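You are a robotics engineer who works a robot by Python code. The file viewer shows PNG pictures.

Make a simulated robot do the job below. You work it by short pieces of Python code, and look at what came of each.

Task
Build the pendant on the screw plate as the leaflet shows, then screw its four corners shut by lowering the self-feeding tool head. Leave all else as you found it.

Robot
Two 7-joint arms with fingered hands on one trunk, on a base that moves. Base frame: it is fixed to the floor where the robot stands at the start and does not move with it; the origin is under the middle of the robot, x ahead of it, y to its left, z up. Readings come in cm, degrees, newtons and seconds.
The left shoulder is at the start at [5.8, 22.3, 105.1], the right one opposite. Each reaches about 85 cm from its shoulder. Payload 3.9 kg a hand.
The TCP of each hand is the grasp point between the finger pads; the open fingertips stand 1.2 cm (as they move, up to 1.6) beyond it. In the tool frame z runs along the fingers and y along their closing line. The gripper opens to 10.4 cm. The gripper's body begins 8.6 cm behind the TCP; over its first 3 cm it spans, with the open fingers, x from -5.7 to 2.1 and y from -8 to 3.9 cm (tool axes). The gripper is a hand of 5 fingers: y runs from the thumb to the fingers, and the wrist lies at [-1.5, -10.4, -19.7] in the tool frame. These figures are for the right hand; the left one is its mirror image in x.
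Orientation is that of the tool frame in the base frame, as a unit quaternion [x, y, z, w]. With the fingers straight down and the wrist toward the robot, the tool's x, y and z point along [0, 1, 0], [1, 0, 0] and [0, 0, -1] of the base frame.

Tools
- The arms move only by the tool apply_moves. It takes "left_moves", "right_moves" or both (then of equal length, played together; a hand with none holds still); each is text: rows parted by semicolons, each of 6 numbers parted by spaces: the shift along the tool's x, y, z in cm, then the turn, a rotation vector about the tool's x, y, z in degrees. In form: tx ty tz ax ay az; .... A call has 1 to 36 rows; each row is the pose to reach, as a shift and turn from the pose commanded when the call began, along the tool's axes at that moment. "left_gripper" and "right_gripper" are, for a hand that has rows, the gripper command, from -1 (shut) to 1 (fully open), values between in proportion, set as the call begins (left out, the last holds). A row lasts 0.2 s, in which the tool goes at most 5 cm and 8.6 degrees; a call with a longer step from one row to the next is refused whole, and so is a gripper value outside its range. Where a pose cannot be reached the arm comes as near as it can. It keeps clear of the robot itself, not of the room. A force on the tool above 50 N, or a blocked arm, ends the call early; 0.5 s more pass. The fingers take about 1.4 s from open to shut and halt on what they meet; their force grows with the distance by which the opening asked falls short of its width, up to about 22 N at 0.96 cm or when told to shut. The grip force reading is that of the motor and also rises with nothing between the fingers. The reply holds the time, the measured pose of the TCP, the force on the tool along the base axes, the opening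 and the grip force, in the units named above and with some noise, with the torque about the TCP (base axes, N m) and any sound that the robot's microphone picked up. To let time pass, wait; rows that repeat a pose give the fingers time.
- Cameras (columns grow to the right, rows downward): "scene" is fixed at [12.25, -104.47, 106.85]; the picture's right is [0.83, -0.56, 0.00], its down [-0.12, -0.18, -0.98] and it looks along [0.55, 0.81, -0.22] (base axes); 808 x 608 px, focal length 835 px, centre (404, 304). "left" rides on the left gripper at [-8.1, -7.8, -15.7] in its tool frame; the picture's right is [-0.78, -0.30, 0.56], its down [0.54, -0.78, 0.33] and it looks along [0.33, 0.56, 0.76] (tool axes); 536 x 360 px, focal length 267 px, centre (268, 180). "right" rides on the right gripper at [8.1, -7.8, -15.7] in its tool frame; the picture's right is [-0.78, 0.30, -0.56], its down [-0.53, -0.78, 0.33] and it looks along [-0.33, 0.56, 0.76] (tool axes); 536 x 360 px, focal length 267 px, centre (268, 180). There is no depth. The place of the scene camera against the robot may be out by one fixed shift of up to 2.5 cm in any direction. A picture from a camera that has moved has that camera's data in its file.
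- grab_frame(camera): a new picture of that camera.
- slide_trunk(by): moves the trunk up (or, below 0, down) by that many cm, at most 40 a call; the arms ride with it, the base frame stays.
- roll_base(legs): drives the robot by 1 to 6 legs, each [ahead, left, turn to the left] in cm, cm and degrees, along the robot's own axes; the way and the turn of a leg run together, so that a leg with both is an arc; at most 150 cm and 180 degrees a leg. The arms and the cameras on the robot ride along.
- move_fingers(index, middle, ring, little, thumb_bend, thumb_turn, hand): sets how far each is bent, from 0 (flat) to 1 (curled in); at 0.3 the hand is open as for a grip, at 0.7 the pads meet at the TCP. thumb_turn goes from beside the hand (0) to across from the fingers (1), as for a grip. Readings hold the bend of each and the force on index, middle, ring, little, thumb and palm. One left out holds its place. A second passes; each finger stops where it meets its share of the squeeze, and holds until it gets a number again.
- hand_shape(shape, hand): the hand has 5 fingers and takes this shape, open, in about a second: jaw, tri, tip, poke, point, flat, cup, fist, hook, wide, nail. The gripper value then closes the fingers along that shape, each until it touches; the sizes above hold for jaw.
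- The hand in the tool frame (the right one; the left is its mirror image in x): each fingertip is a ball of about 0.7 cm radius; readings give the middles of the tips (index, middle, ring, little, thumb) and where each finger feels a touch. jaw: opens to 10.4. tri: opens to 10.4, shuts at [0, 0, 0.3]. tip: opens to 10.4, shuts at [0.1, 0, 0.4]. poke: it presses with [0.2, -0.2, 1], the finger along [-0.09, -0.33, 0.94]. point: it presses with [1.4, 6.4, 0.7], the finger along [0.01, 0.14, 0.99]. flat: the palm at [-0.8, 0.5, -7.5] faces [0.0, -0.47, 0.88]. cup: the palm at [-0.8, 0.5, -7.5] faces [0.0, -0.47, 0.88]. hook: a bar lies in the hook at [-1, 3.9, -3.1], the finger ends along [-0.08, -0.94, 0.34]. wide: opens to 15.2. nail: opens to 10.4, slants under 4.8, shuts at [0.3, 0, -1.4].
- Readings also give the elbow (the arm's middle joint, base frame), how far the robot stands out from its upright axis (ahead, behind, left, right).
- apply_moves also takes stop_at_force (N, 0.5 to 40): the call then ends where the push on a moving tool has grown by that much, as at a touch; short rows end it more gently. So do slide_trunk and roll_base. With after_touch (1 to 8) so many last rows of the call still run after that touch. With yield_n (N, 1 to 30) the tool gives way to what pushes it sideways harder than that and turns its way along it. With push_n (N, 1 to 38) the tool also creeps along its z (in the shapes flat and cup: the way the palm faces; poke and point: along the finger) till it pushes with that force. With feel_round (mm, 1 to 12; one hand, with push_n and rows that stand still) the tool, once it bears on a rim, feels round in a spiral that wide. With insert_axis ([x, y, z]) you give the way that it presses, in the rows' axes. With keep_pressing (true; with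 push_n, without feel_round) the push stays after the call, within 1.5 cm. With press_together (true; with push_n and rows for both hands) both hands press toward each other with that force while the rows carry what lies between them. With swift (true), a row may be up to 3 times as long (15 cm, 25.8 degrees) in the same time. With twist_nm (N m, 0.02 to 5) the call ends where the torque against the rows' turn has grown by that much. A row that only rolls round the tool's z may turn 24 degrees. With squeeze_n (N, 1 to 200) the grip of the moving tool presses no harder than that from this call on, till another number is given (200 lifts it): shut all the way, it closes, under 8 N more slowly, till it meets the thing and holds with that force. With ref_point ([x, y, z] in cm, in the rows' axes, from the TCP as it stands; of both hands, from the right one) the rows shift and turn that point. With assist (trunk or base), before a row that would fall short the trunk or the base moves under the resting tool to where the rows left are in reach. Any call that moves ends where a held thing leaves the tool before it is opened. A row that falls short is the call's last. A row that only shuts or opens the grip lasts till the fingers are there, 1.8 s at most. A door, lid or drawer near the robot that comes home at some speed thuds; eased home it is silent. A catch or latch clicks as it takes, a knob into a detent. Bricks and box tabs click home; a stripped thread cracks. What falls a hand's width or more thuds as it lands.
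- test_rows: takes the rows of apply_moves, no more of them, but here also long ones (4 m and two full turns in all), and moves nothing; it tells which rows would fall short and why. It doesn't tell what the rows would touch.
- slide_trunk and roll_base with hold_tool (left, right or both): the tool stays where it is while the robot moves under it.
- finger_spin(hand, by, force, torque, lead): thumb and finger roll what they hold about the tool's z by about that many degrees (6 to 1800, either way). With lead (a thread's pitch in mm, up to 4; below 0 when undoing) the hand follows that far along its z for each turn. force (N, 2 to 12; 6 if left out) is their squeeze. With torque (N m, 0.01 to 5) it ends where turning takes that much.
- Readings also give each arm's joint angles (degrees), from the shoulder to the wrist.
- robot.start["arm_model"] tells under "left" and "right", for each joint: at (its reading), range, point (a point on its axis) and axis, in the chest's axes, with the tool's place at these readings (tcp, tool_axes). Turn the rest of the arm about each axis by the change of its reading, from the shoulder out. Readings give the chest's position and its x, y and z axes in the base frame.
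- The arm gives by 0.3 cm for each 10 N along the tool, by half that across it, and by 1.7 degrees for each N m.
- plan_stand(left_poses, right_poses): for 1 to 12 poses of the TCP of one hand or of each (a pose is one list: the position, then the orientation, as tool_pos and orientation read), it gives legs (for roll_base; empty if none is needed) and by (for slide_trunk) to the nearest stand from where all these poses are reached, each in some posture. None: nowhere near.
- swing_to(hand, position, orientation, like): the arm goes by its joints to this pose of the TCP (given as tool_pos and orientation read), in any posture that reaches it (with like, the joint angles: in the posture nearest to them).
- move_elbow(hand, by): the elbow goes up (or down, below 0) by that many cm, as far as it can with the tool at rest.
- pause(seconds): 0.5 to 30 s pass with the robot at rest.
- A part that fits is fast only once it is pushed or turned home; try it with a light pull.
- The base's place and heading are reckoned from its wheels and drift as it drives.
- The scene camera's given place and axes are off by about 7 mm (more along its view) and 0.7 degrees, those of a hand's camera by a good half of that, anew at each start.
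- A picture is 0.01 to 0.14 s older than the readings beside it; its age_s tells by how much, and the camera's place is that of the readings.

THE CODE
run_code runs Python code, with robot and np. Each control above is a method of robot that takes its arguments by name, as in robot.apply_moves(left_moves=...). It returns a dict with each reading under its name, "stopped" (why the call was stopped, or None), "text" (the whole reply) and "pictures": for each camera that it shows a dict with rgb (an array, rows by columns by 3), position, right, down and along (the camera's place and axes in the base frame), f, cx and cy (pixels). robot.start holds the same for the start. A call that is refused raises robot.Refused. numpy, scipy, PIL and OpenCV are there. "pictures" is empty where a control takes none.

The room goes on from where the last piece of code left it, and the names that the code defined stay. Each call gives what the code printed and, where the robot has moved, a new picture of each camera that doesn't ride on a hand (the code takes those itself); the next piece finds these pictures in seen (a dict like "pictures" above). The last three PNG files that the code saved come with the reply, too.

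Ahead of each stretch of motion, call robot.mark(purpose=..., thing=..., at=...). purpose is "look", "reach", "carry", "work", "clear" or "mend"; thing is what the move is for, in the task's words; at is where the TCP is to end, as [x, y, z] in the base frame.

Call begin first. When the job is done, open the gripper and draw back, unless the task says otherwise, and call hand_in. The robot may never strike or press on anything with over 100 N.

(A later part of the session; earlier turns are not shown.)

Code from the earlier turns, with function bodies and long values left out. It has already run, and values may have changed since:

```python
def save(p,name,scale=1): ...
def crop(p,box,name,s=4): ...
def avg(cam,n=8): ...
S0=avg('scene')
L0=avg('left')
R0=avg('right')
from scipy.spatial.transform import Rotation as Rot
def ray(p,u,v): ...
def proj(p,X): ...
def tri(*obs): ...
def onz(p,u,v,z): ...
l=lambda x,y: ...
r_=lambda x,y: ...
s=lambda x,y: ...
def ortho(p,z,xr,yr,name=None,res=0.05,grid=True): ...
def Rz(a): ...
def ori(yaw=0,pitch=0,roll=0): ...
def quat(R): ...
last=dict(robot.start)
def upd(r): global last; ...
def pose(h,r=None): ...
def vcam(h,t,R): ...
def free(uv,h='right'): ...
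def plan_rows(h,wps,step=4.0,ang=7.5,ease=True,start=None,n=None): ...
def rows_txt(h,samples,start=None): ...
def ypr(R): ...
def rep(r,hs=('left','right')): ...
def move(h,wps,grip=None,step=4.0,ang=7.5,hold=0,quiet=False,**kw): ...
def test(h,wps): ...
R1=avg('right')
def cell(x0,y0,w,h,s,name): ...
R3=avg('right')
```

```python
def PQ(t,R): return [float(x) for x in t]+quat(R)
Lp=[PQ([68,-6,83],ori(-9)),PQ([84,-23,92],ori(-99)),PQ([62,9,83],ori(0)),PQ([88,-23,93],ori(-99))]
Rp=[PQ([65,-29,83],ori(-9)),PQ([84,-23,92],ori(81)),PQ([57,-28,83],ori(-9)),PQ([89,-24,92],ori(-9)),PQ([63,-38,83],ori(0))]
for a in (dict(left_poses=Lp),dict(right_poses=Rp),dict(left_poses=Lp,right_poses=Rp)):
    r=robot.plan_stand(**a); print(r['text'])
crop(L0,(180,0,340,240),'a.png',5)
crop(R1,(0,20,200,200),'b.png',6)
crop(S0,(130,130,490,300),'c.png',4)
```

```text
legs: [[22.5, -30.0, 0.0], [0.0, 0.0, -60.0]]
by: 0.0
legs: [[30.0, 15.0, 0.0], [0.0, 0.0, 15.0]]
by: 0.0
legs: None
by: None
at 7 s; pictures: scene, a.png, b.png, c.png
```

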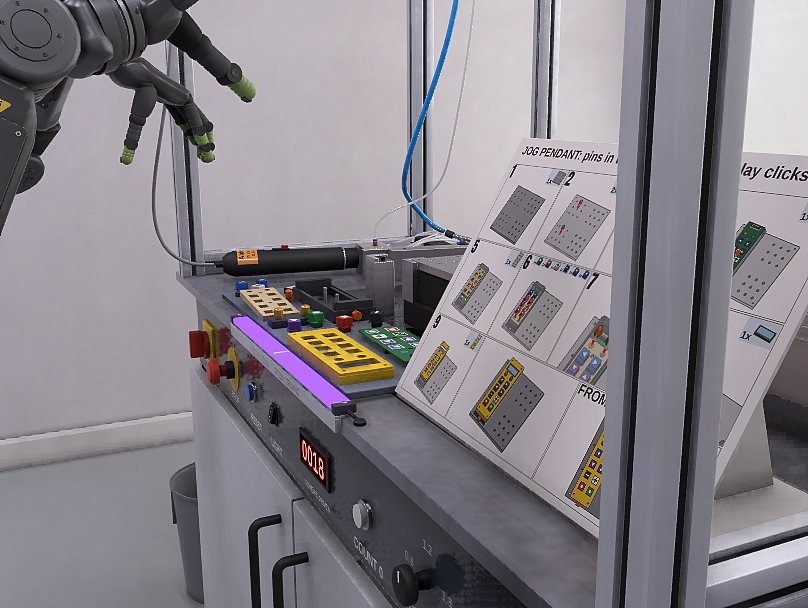

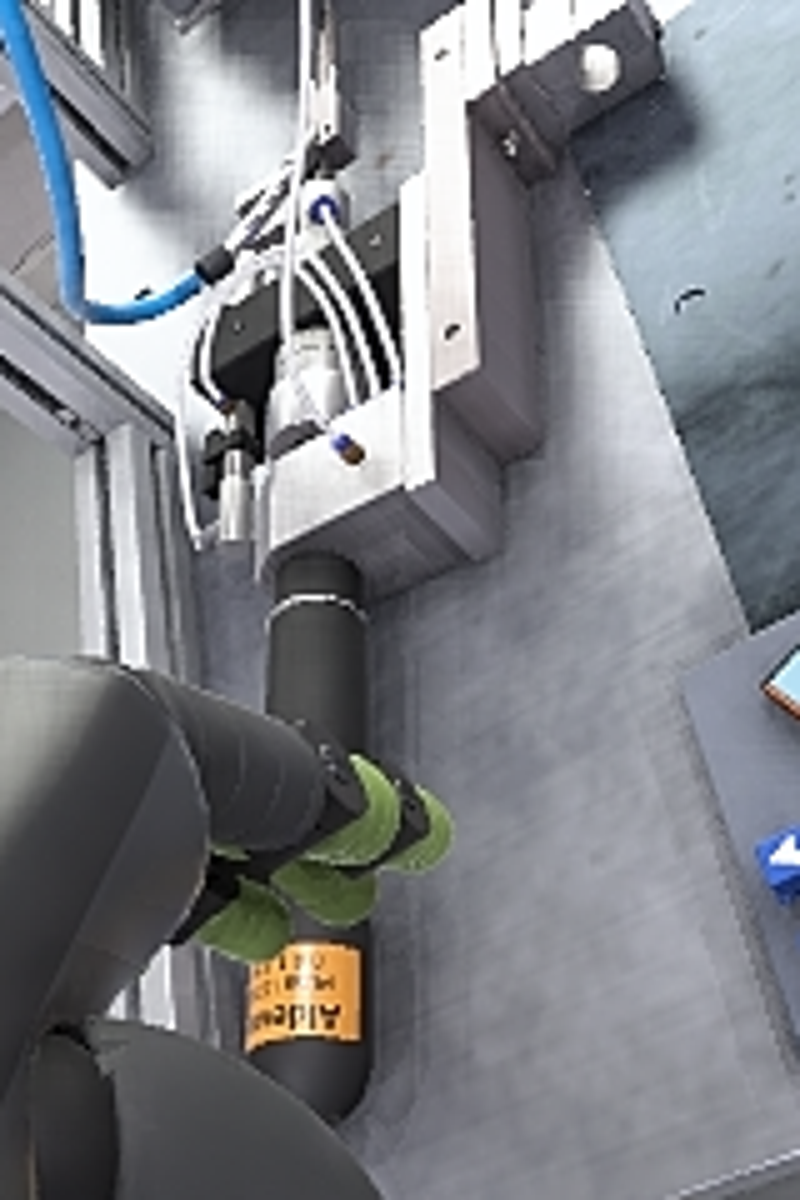

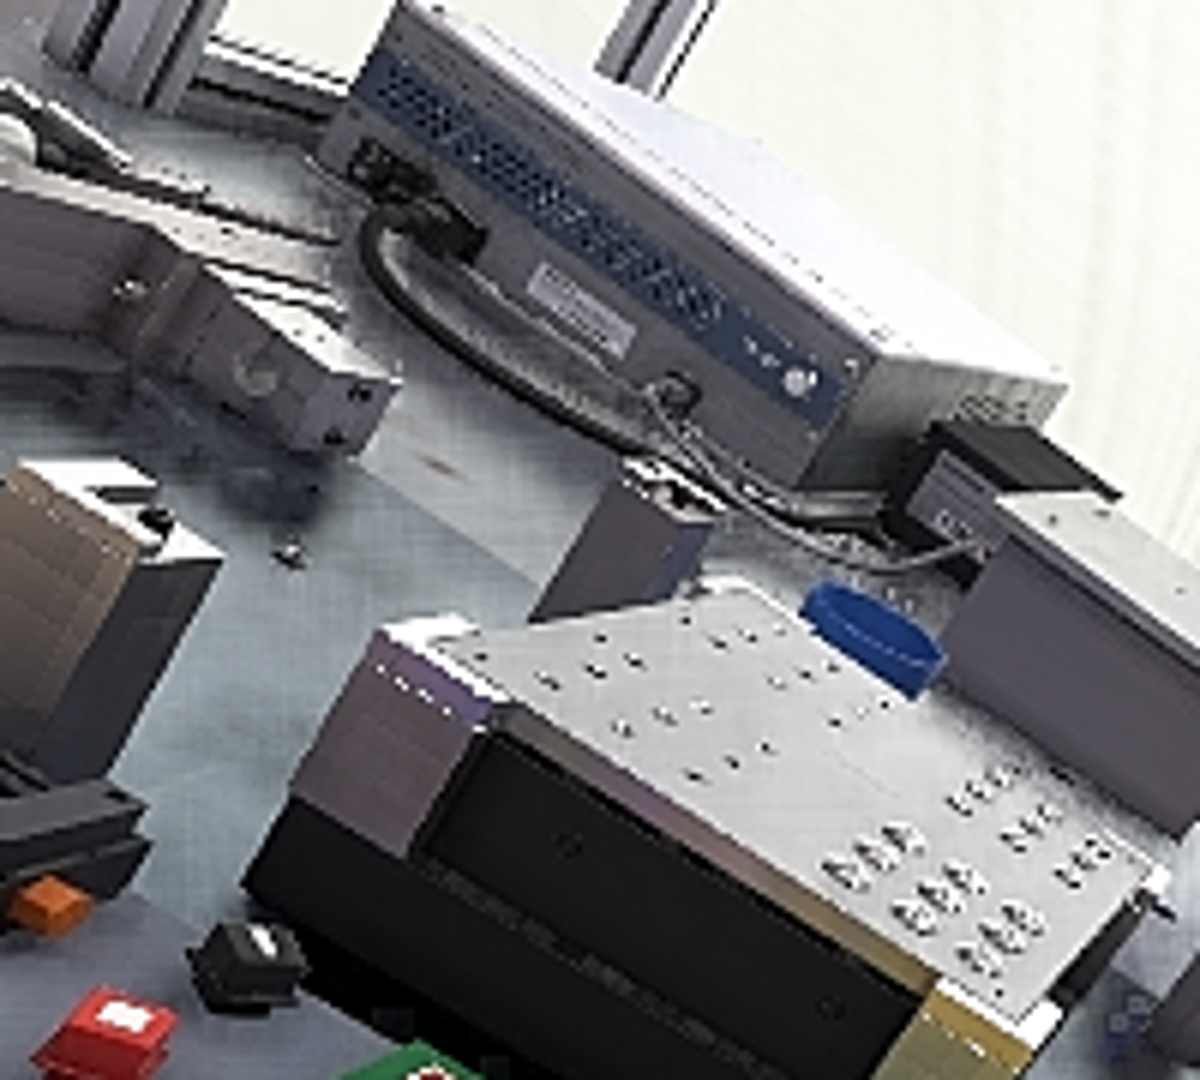

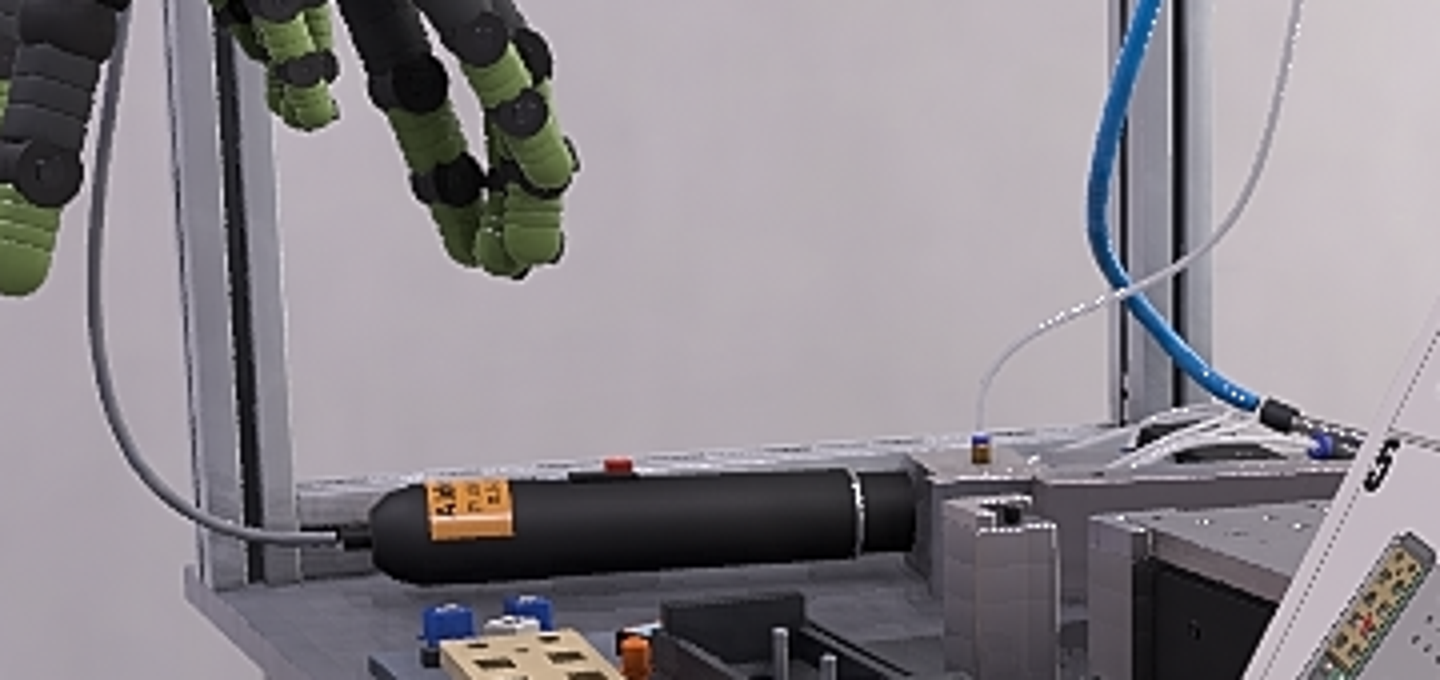

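```python
print('cab floor',onz(L0,345,284,0),onz(L0,535,235,0),onz(R0,0,157,0),onz(R0,124,241,0),onz(R0,330,347,0))
for z in (20,30,40,50): print('base',z,[onz(R0,u,v,z)[:2] for u,v in ((0,302),(26,333),(29,359))])
print('handle',tri((R0,133.5,189),(S0,279,519)),tri((R0,174,220),(S0,306,557)),tri((R0,122,201),(S0,253,525)))
print('nose',tri((R1,56.5,60.5),(L0,240,0)))
AM=robot.start['arm_model']
def fk(h,q):
    m=AM[h];T=np.eye(4);pts=[];axs=[]
    for i in range(7):
        a=np.array(m['axis'][i]);a=a/np.linalg.norm(a);p=np.array(m['point'][i])
        pts.append(T[:3,:3]@p+T[:3,3]);axs.append(T[:3,:3]@a)
        th=np.radians(q[i]-m['at'][i]);K=np.array([[0,-a[2],a[1]],[a[2],0,-a[0]],[-a[1],a[0],0]])
        Rj=np.eye(3)+np.sin(th)*K+(1-np.cos(th))*K@K
        J=np.eye(4);J[:3,:3]=Rj;J[:3,3]=p-Rj@p;T=T@J
    return T[:3,:3]@np.array(m['tcp'])+T[:3,3],T[:3,:3]@np.array(m['tool_axes']).T,np.array(pts),np.array(axs)
def chest(r=None):
    r=r or last
    return np.array(r['chest position']),np.array(r['chest axes']).T
def ik(h,t,R,ch,q0,it=60,margin=2):
    c,C=ch;t=C.T@(np.array(t,float)-c);R=C.T@R
    lo,hi=np.array(AM[h]['range']).T;lo=lo+margin;hi=hi-margin;q=np.clip(np.array(q0,float),lo,hi)
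    for k in range(it):
        p,Q,pts,axs=fk(h,q)
        e=np.r_[t-p,20*Rot.from_matrix(R@Q.T).as_rotvec()]
        if np.linalg.norm(e)<0.02: break
        J=np.r_[np.cross(axs,p-pts).T,20*axs.T]
        act=np.ones(7)
        for _ in range(3):
            Ja=J*act
            dq=Ja.T@np.linalg.solve(Ja@Ja.T+1.0*np.eye(6),e)
            b=((q<=lo+1e-6)&(dq<0))|((q>=hi-1e-6)&(dq>0))
            if not (b&(act>0)).any(): break
            act[b]=0
        dq=np.degrees(dq);dq*=min(1,20/np.abs(dq).max())
        q=np.clip(q+dq,lo,hi)
    return q,np.linalg.norm(e),c+pts@C.T
c,C=chest();p,Q,pts,_=fk('right',last['right_joint angles']);print(c+C@p,pose('right')[0],c+C@pts[3],last['right_elbow'])
for h in AM:
    P_=np.array(AM[h]['point']);print(np.linalg.norm(P_[3]-P_[1]),np.linalg.norm(P_[5]-P_[3]),np.linalg.norm(fk(h,[0,0,0,2,0,0,0])[2][5]-P_[1]),fk(h,[0,0,0,2,0,0,0])[2])
```

```text
cab floor [64.69 40.41  0.  ] [ 54.31 -23.32   0.  ] [63.59 24.77  0.  ] [ 56.71 -23.2    0.  ] [  53.72 -136.52    0.  ]
base 20 [array([28.14, -6.3 ]), array([ 24.04, -15.25]), array([ 19.53, -19.27])]
base 30 [array([28.82, -7.67]), array([ 25.14, -15.69]), array([ 21.11, -19.29])]
base 40 [array([29.5 , -9.04]), array([ 26.25, -16.12]), array([ 22.69, -19.31])]
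base 50 [array([ 30.18, -10.4 ]), array([ 27.36, -16.56]), array([ 24.26, -19.32])]
handle (array([ 54.03, -16.95,  58.39]), [6.9, 10.8]) (array([ 52.46, -27.08,  58.43]), [6.3, 11.3]) (array([ 50.79, -16.53,  58.29]), [7.5, 11.3])
nose (array([128.47,   8.32,  82.67]), [2.7, 3.3])
[ 45.9  -35.93 115.29] [ 46.13 -35.98 115.2 ] [ 10.16 -49.26  86.46] [10.12, -49.24, 86.72]
32.82252123161778 30.298161660404418 63.0485983808123 [[  3.84  15.44   0.03]
 [  3.84  22.39   0.03]
 [  3.86  22.38  -9.8 ]
 [  5.89  22.36 -32.73]
 [  4.24  22.35 -42.47]
 [  5.    22.34 -63.02]
 [  5.21  22.34 -68.52]]
32.81941650913374 30.299018135906646 63.05120687376661 [[  3.83 -15.27   0.06]
 [  3.83 -22.22   0.06]
 [  3.85 -22.23  -9.77]
 [  5.89 -22.25 -32.69]
 [  4.24 -22.26 -42.43]
 [  4.99 -22.28 -62.98]
 [  5.19 -22.28 -68.49]]
at 7 s; pictures: none, as the robot has not moved
```

```python
B=Rz(-9.3)
def chest_at(u,v,z,pitch,hd=-9.3):
    Hd=Rz(hd);c=B@np.array([u,v,0])+Hd@np.array([2,0,z])
    return c,Hd@Rot.from_euler('y',pitch,degrees=True).as_matrix()
def seeds(h):
    s=[[3.8,123,25,129,96,-58,56],[60,60,30,80,60,-60,40],[90,30,60,40,0,-60,0],[90,26.7,45,105,-52,-110,-53],[90,20,90,40,30,-70,30],[90,20,120,40,-30,-70,30]]
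    if h=='left': s=[[a,b,-c,d,-e,f,-g] for a,b,c,d,e,f,g in s]+[[90.2,26.7,-44.9,105.1,52.2,-114.7,53.0]]
    return s
def iks(h,t,R,ch):
    out=[]
    lo,hi=np.array(AM[h]['range']).T
    for s in seeds(h):
        q,e,pts=ik(h,t,R,ch,s)
        if e<0.1: out.append((min((q-lo).min(),(hi-q).min()),q,pts))
    out.sort(key=lambda x:-x[0]);return out
tasks=[('left',[68,-6,83],-9),('left',[84,-23,92],-99),('left',[62,9,83],0),('left',[88,-23,93],-99),('left',[61,-2,83],-9),('right',[65,-29,83],-9),('right',[84,-23,92],81),('right',[57,-28,83],-9),('right',[89,-24,92],-9),('left',[63,-38,83],-9),('right',[60,-11,84],-9)]
for z,pit in ((105.7,9.7),(118,3),(126,0)):
  for u,v in ((20,-6),(23,-6)):
    ch=chest_at(u,v,z,pit)
    print(z,u,v,[ (int(o[0][0]) if o else None) for o in [iks(h,t,ori(y),ch) for h,t,y in tasks]])
```

```text
105.7 20 -6 [20, None, None, None, 3, 8, None, 2, 24, 4, 4]
105.7 23 -6 [14, 23, None, None, None, 5, 20, None, 26, 4, 6]
118 20 -6 [27, None, 9, None, 12, 23, 5, 13, 23, 4, 9]
118 23 -6 [21, 24, 4, None, 7, 21, 26, 8, 26, 5, 6]
126 20 -6 [36, None, 19, None, 22, 22, None, 12, 19, 2, 11]
126 23 -6 [31, 17, 15, None, 18, 19, 22, 6, 22, 3, 9]
at 7 s; pictures: none, as the robot has not moved
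```

```python
robot.mark(purpose='reach',thing='working stand at the screw plate',at=[44,-20,112])
r=upd(robot.slide_trunk(by=12));rep(r);print(r['chest position'],r['chest axes'],r['trunk travel left (down, up)'],r['stands out'])
for t,o in (([44,-18,110],(0,0,0)),([42,-14,110],(0,-5,0)),([42,-14,110],(10,0,0)),([40,-12,110],(0,0,5))):
    c=vcam('right',t,ori(*o));print(t,o,proj(c,[[30,0,35],[26,-16,35],[30,0,10],[28,10,35]]).round().tolist())
```

```text
left t=8.6 [ 53.58  12.66 113.76] ypr [ 0.16  0.08 -0.08] F [-0.8, -0.7, -0.8] w 10.36 g 0.0 q [77.2, 20.1, -37.3, 97.5, 40.5, -114.8, 42.3]
right t=8.6 [ 46.19 -36.07 127.01] ypr [11.08 70.    1.17] F [-0.3, -0.6, 0.3] w 10.36 g 0.1 q [13.8, 54.2, 28.1, 129.5, 53.4, -37.9, 18.0]
[-1.89, -0.13, 117.96] [[0.9993, 0.0001, -0.0363], [0.0, 1.0, 0.0013], [0.0363, -0.0013, 0.9993]] [-29.5, 9.6] [61.2, 37.0, 39.8, 57.1]
[44, -18, 110] (0, 0, 0) [[10.0, 308.0], [68.0, 350.0], [25.0, 306.0], [-48.0, 301.0]]
[42, -14, 110] (0, -5, 0) [[55.0, 279.0], [106.0, 318.0], [64.0, 277.0], [6.0, 270.0]]
[42, -14, 110] (10, 0, 0) [[35.0, 292.0], [78.0, 343.0], [44.0, 293.0], [-12.0, 276.0]]
[40, -12, 110] (0, 0, 5) [[77.0, 310.0], [127.0, 349.0], [83.0, 310.0], [30.0, 304.0]]
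at 9 s; pictures: scene
```

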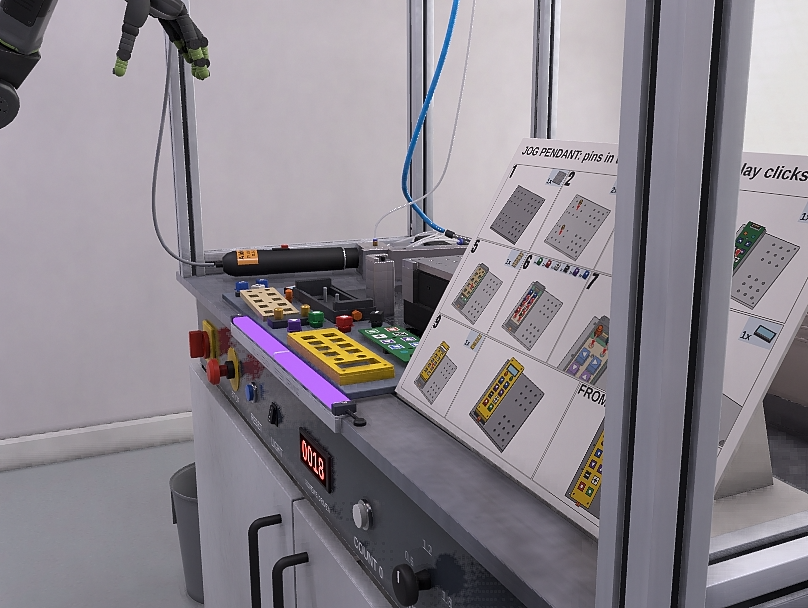

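```python
L1=avg('left');L1['pose']=pose('left')
robot.mark(purpose='reach',thing='pins',at=[42,-18,110])
test('right',[([42,-18,110],ori(0,-3,5))])
r=move('right',[([42,-18,110],ori(0,-3,5))]);print(r['right_elbow'],r['stands out'])
R4=avg('right');R4['pose']=pose('right');save(R4,'a.png',2.5);save(L1,'b.png',2.5)
```

```text
every row is in reach
right fingertips at the last pose, as now bent (base frame): [[47.8, -17.3, 109.5], [47.9, -19.0, 109.3], [47.9, -20.7, 109.5], [47.8, -22.4, 111.3], [36.1, -17.9, 110.1]]
right t=11.2 [ 41.99 -17.88 110.05] ypr [-0.05 -2.68  4.62] F [-0.5, 0.6, 0.1] w 10.36 g 0.1 q [79.2, 47.5, -48.1, 125.0, 68.2, -105.8, 65.3]
  >> right joints allow a turn about the tool's z of [140.0, -220.0]
[24.89, -45.16, 114.26] [61.2, 37.0, 39.8, 53.2]
at 11 s; pictures: scene, a.png, b.png
```

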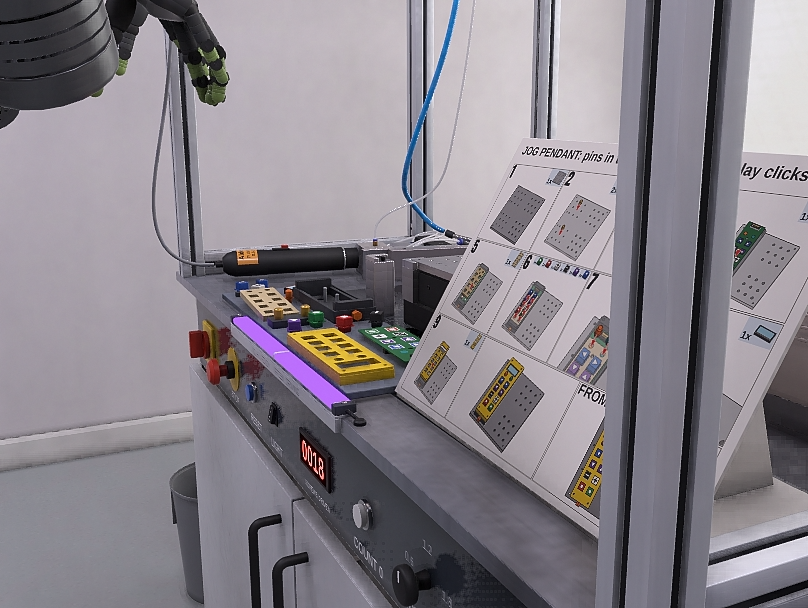

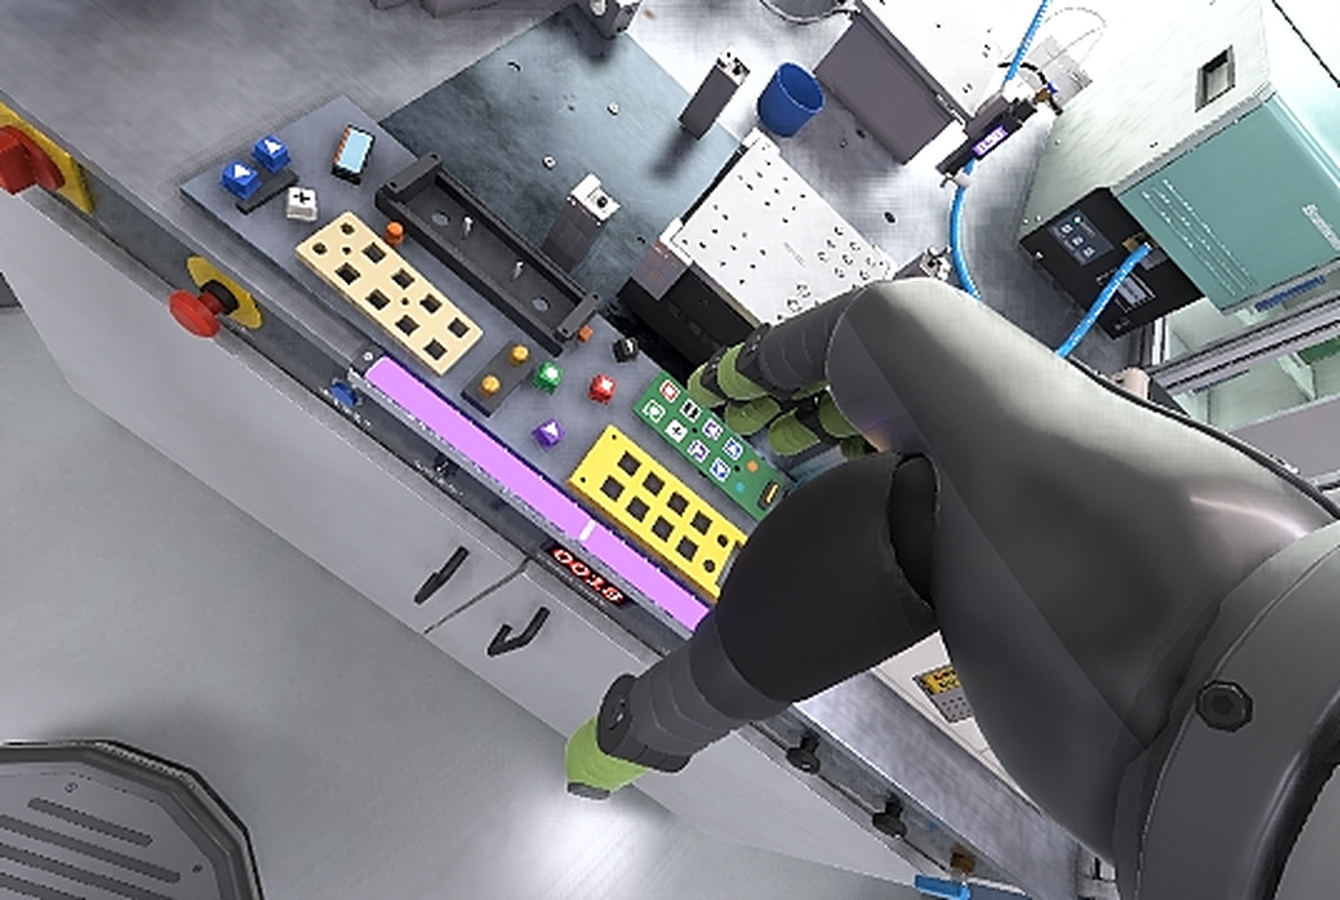

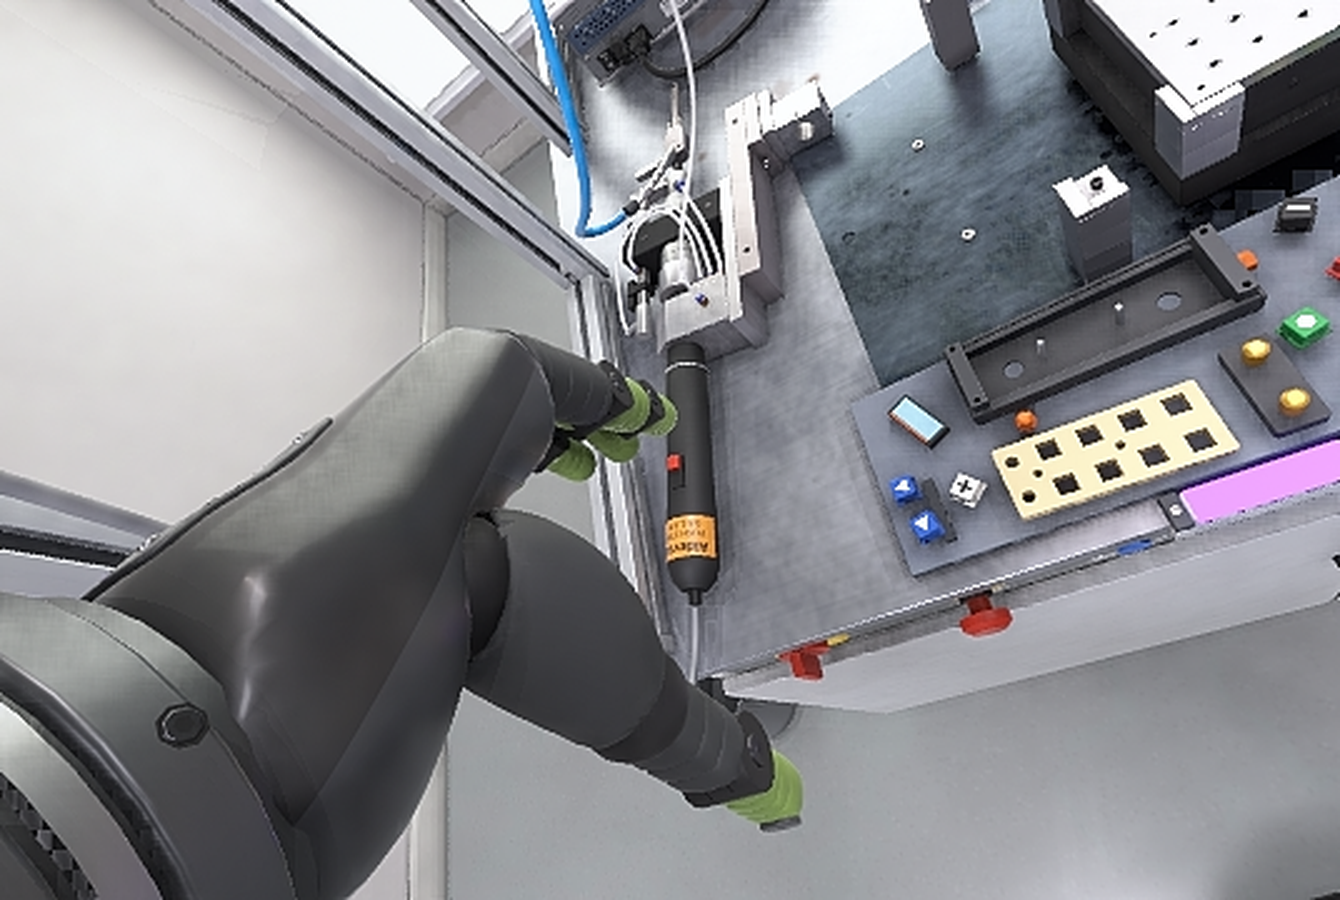

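```python
print(tri((R4,248/2.5,828/2.5),(R0,26,333)))
for z in (10,20,30,40): print('base',z,[onz(R4,u/2.5,v/2.5,z)[:2] for u,v in ((0,743),(110,741),(183,760),(248,828),(265,899))])
print('handle top',tri((R4,465/2.5,549/2.5),(R0,133.5,189)),'bottom',tri((R4,419/2.5,601/2.5),(R0,114,216)),tri((R4,493/2.5,653/2.5),(R0,152,243)))
print('door gap',tri((R4,528/2.5,562/2.5),(R0,166,194)),tri((R4,426/2.5,632/2.5),(R0,124,241)))
crop(L1,(220,0,380,260),'a.png',5)
ortho(L1,85,(55,135),(-15,40),'b.png',res=0.07)
```

```text
(array([ 23.05, -14.78,   9.66]), [0.6, 0.7])
base 10 [array([22.98, 15.47]), array([26.97,  5.58]), array([27.78, -3.09]), array([ 23.25, -14.75]), array([ 16.75, -21.24])]
base 20 [array([24.02, 13.2 ]), array([27.67,  4.15]), array([28.42, -3.77]), array([ 24.27, -14.44]), array([ 18.32, -20.37])]
base 30 [array([25.07, 10.93]), array([28.37,  2.73]), array([29.05, -4.45]), array([ 25.29, -14.12]), array([ 19.9 , -19.49])]
base 40 [array([26.11,  8.66]), array([29.07,  1.31]), array([29.68, -5.14]), array([ 26.31, -13.8 ]), array([ 21.48, -18.62])]
handle top (array([ 55.06, -17.37,  59.73]), [0.7, 0.9]) bottom (array([ 51.22, -16.88,  48.57]), [0.3, 0.4]) (array([ 50.06, -27.23,  46.56]), [0.6, 0.7])
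door gap (array([ 55.46, -22.8 ,  64.52]), [0.0, 0.0]) (array([ 54.68, -22.87,  11.76]), [0.5, 0.6])
at 11 s; pictures: a.png, b.png
```

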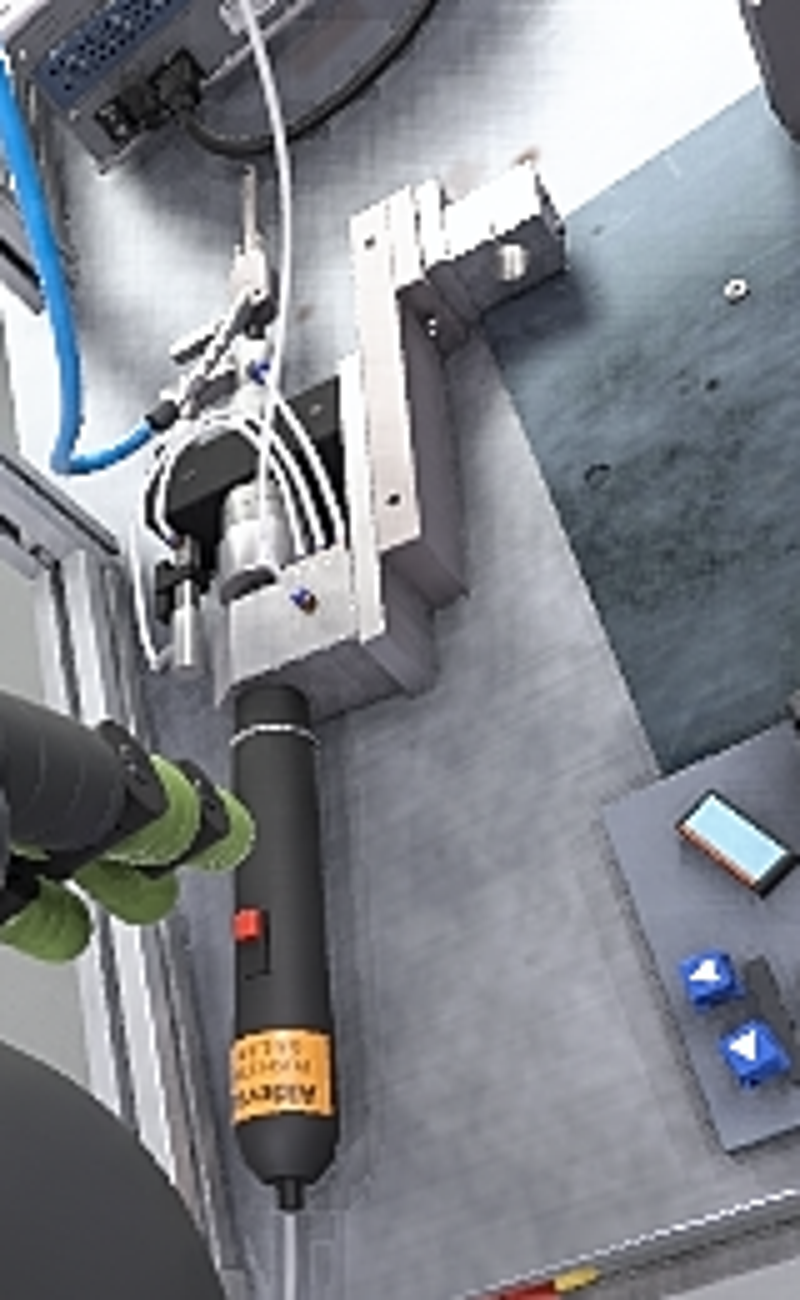

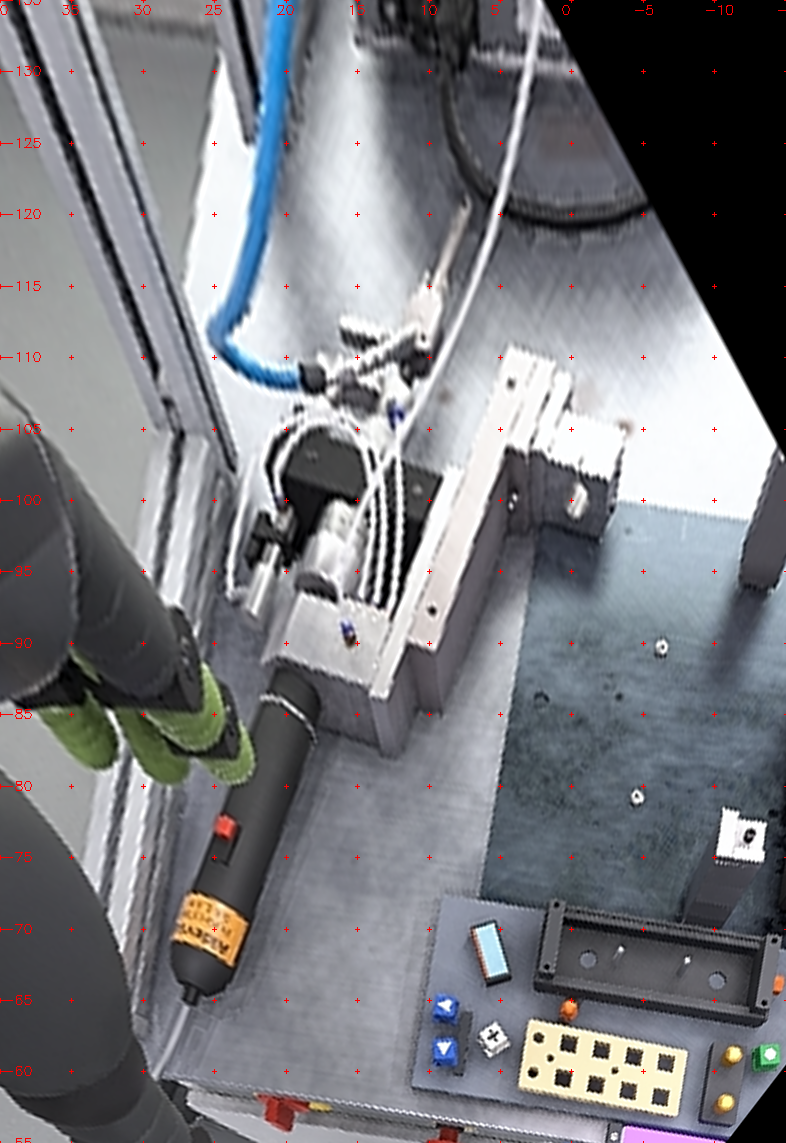

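```python
def chest_at(u,v,z,hd=-9.3):
    cx=np.interp(z,[105.7,118],[1.97,-1.89]);pitch=np.interp(z,[105.7,118],[9.67,2.08])
    Hd=Rz(hd);c=B@np.array([u,v,0])+Hd@np.array([cx,0,z])
    return c,Hd@Rot.from_euler('y',pitch,degrees=True).as_matrix()
def iks(h,t,R,ch,n=10):
    out=[];rng=np.random.default_rng(1)
    lo,hi=np.array(AM[h]['range']).T
    for s in seeds(h)+[rng.uniform(lo,hi) for _ in range(n)]:
        q,e,pts=ik(h,t,R,ch,s,it=40)
        if e<0.1: out.append((min((q-lo).min(),(hi-q).min()),q,pts))
    out.sort(key=lambda x:-x[0]);return out
for z in (108,113,118):
  for u,v in ((26,-4),(26,-9)):
    ch=chest_at(u,v,z)
    print(z,u,v,[ (int(o[0][0]) if o else None) for o in [iks(h,t,ori(y),ch,4) for h,t,y in tasks]])
print(tasks)
```

```text
108 26 -4 [12, 28, None, None, None, 10, 41, None, 41, None, 6]
108 26 -9 [8, 35, None, 24, None, 13, 36, None, 33, 10, 3]
113 26 -4 [17, 24, None, None, 2, 15, 39, None, 39, None, 9]
113 26 -9 [14, 32, None, None, None, 18, 33, 4, 31, 10, 7]
118 26 -4 [24, 16, 5, None, 9, 23, 34, 8, 36, None, 15]
118 26 -9 [21, 27, 6, None, 7, 26, 27, 11, 29, 10, 14]
[('left', [68, -6, 83], -9), ('left', [84, -23, 92], -99), ('left', [62, 9, 83], 0), ('left', [88, -23, 93], -99), ('left', [61, -2, 83], -9), ('right', [65, -29, 83], -9), ('right', [84, -23, 92], 81), ('right', [57, -28, 83], -9), ('right', [89, -24, 92], -9), ('left', [63, -38, 83], -9), ('right', [60, -11, 84], -9)]
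at 11 s; pictures: none, as the robot has not moved
```

```python
print(tri((R1,673/2.5,371/2.5),(R0,885/2,186/2)),tri((R1,386/2.5,767/2.5),(R0,587/2,425/2)))
tgt=B@np.array([25.5,-8,0]);print(tgt)
for f in (0.5,0.8,1):
    Hd=Rz(-9.3*f)
    t,R=pose('right');tips=np.array(last['right_fingertips'])@R.T+t
    print(f,(tips@Hd.T+tgt*f).round(1).tolist())
# bench direction from straight edges
for p,a,b,z in ((R4,(368,378),(700,627),82),(R4,(183,188),(345,328),82),(R0,(135*1.25,137*1.25),(555*1.25,495*1.25),82),(L1,(725,676),(1160,536),81)):
    A_=onz(p,a[0]/2.5,a[1]/2.5,z);B_=onz(p,b[0]/2.5,b[1]/2.5,z);d=B_-A_;print(np.degrees(np.arctan2(d[1],d[0]))+90)
```

```text
(array([ 70.6 , -43.48, 105.94]), [2.1, 3.2]) (array([ 55.44, -39.45,  83.61]), [4.2, 2.8])
[ 23.87 -12.02   0.  ]
0.5 [[58.1, -27.1, 109.6], [58.1, -28.8, 109.3], [58.1, -30.6, 109.5], [57.7, -32.1, 111.3], [46.4, -26.7, 110.1]]
0.8 [[64.2, -32.9, 109.6], [64.1, -34.6, 109.3], [64.0, -36.4, 109.5], [63.6, -37.9, 111.3], [52.6, -32.0, 110.1]]
1 [[68.2, -36.8, 109.6], [68.0, -38.5, 109.3], [67.8, -40.2, 109.5], [67.4, -41.8, 111.3], [56.6, -35.4, 110.1]]
-8.469732782271024
-12.61798199279697
-9.818795463398573
-8.657796697920517
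at 11 s; pictures: none, as the robot has not moved
```

```python
robot.mark(purpose='reach',thing='working stand at the screw plate',at=[62,-36,110])
r=upd(robot.roll_base(legs=[[19.8,-9.5,-9.1]]));rep(r);print(r['robot x, y, heading'],r['chest position'])
R5=avg('right');R5['pose']=pose('right');L2=avg('left');L2['pose']=pose('left');save(R5,'a.png',2.5);save(L2,'b.png',2.5)
```

```text
left t=13.6 [ 73.83  -7.06 113.8 ] ypr [-9.24  0.25 -0.06] F [0.4, 0.2, 0.3] w 10.37 g 0.0 q [77.3, 20.0, -37.4, 97.7, 40.6, -115.0, 42.5]
right t=13.6 [ 57.49 -35.55 110.07] ypr [-9.16 -2.49  4.68] F [0.2, 0.0, -1.0] w 10.36 g 0.1 q [79.1, 47.5, -48.0, 125.1, 68.1, -105.7, 65.3]
[18.61, -11.21, -8.9] [17.04, -11.12, 118.03]
at 14 s; pictures: scene, a.png, b.png
```

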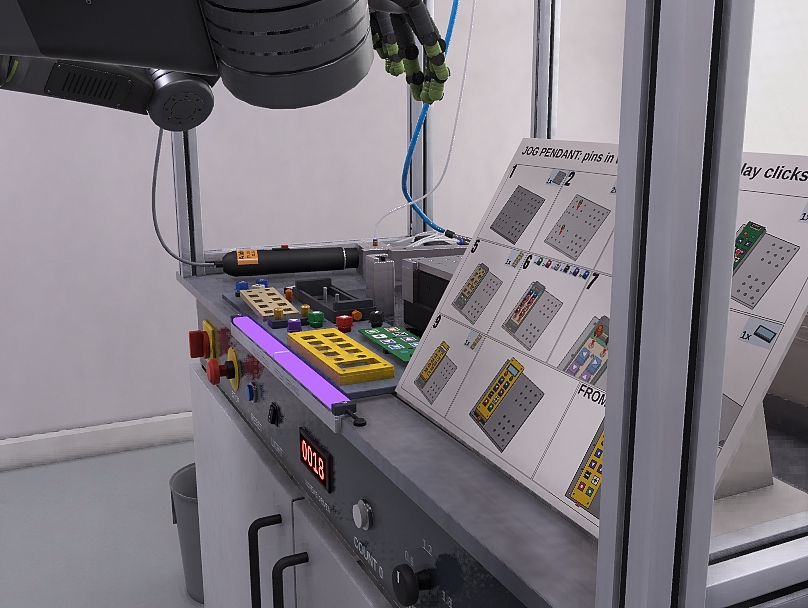

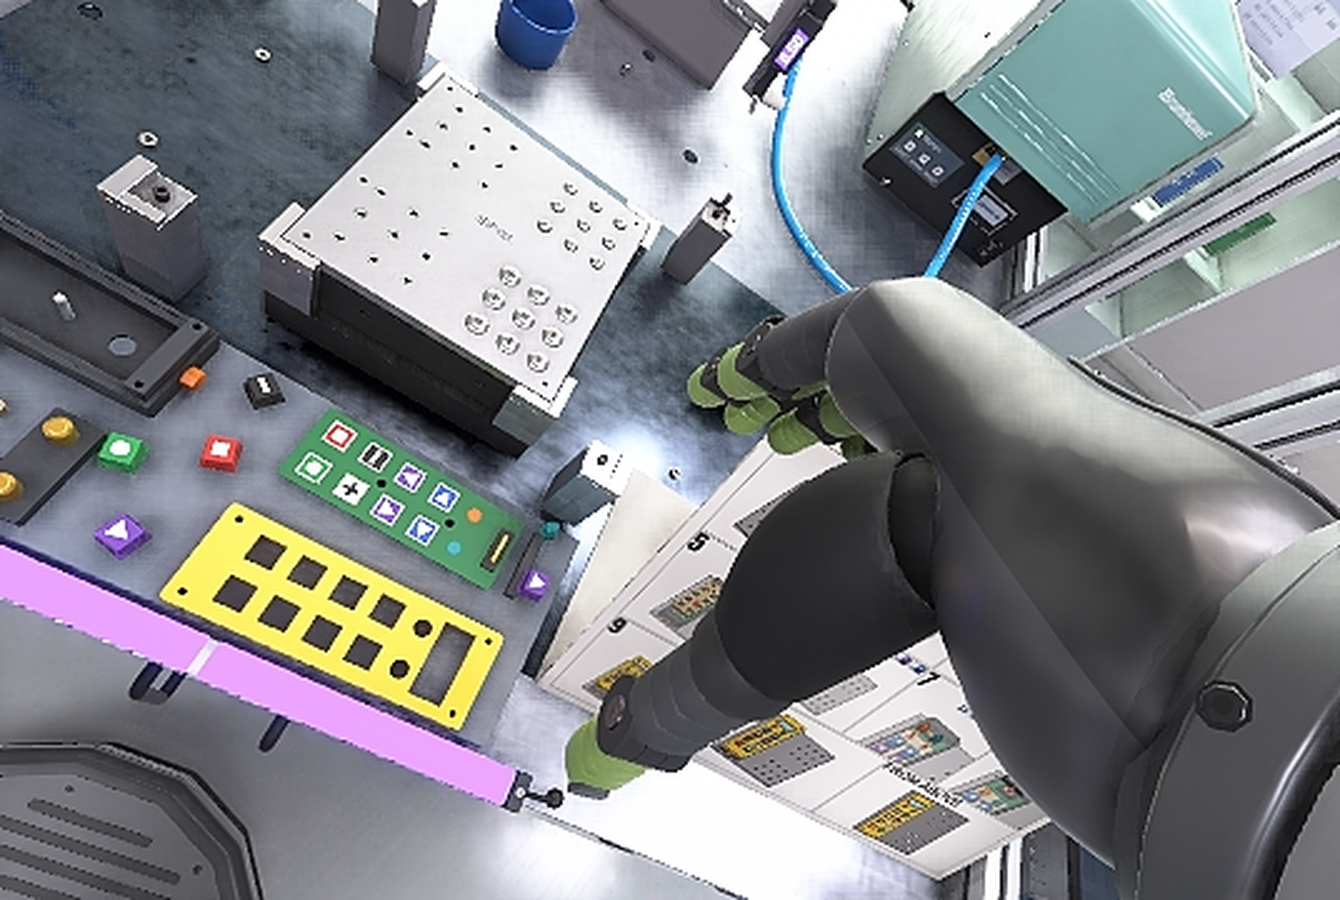

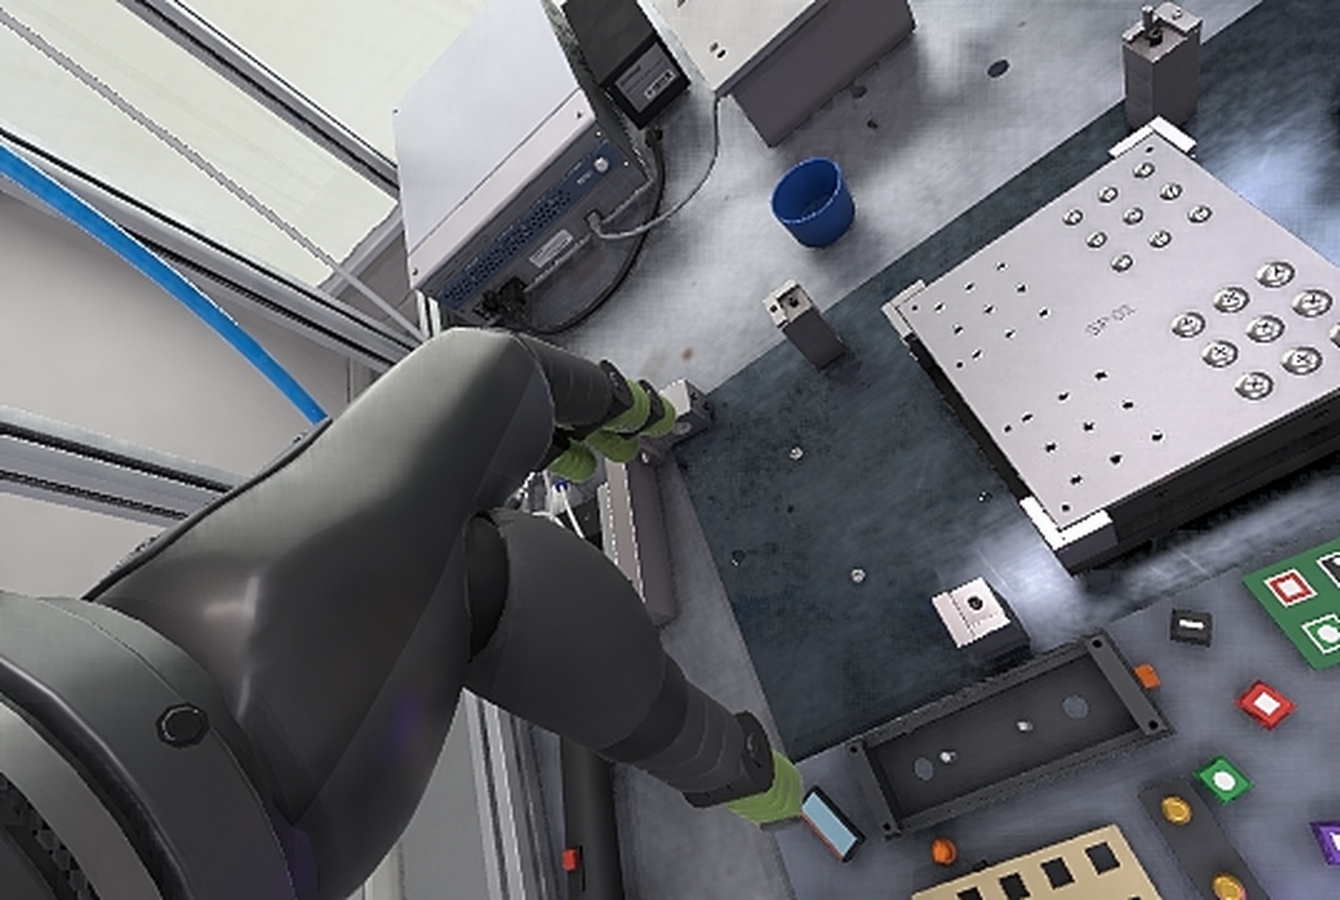

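```python
r=upd(robot.roll_base(legs=[[5.6,0,0]]));rep(r);print(r['robot x, y, heading'],r['chest position'],r['chest axes'])
def snap(h,n=8):
    p=avg(h,n)
    # recover the mean tool pose from the camera's reported pose
    A=np.stack([p['right'],p['down'],p['along']],1);U,_,Vt=np.linalg.svd(A);A=U@Vt
    p['h']=h;p['A']=A;p['pose']=pose(h);return p
R6=snap('right');L3=snap('left');save(R6,'a.png',2.5);save(L3,'b.png',2.5)
g=[robot.grab_frame(camera='left')['pictures']['left'] for i in range(4)]
print([np.round(x['position'],3).tolist() for x in g],[np.round(x['along'],4).tolist() for x in g],np.std([x['rgb'].astype(float) for x in g],0).mean())
```

```text
left t=15.2 [ 79.35  -8.   113.92] ypr [-9.17  0.25 -0.06] F [0.1, 0.6, 0.3] w 10.37 g 0.0 q [77.3, 20.0, -37.4, 97.8, 40.6, -115.0, 42.5]
right t=15.2 [ 63.14 -36.44 109.94] ypr [-9.16 -2.49  4.68] F [-0.9, -0.4, -0.4] w 10.36 g 0.2 q [79.1, 47.5, -48.0, 125.1, 68.1, -105.8, 65.3]
[24.65, -11.98, -9.2] [22.65, -11.89, 118.02] [[0.9868, -0.1577, -0.0369], [0.1578, 0.9875, 0.0006], [0.0363, -0.0064, 0.9993]]
[[70.25, -14.77, 129.64], [70.25, -14.77, 129.64], [70.25, -14.77, 129.64], [70.25, -14.77, 129.64]] [[0.6042, 0.2411, -0.7595], [0.6042, 0.2411, -0.7595], [0.6042, 0.2411, -0.7595], [0.6042, 0.2411, -0.7595]] 4.121979768675219
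at 15 s; pictures: scene, a.png, b.png
```

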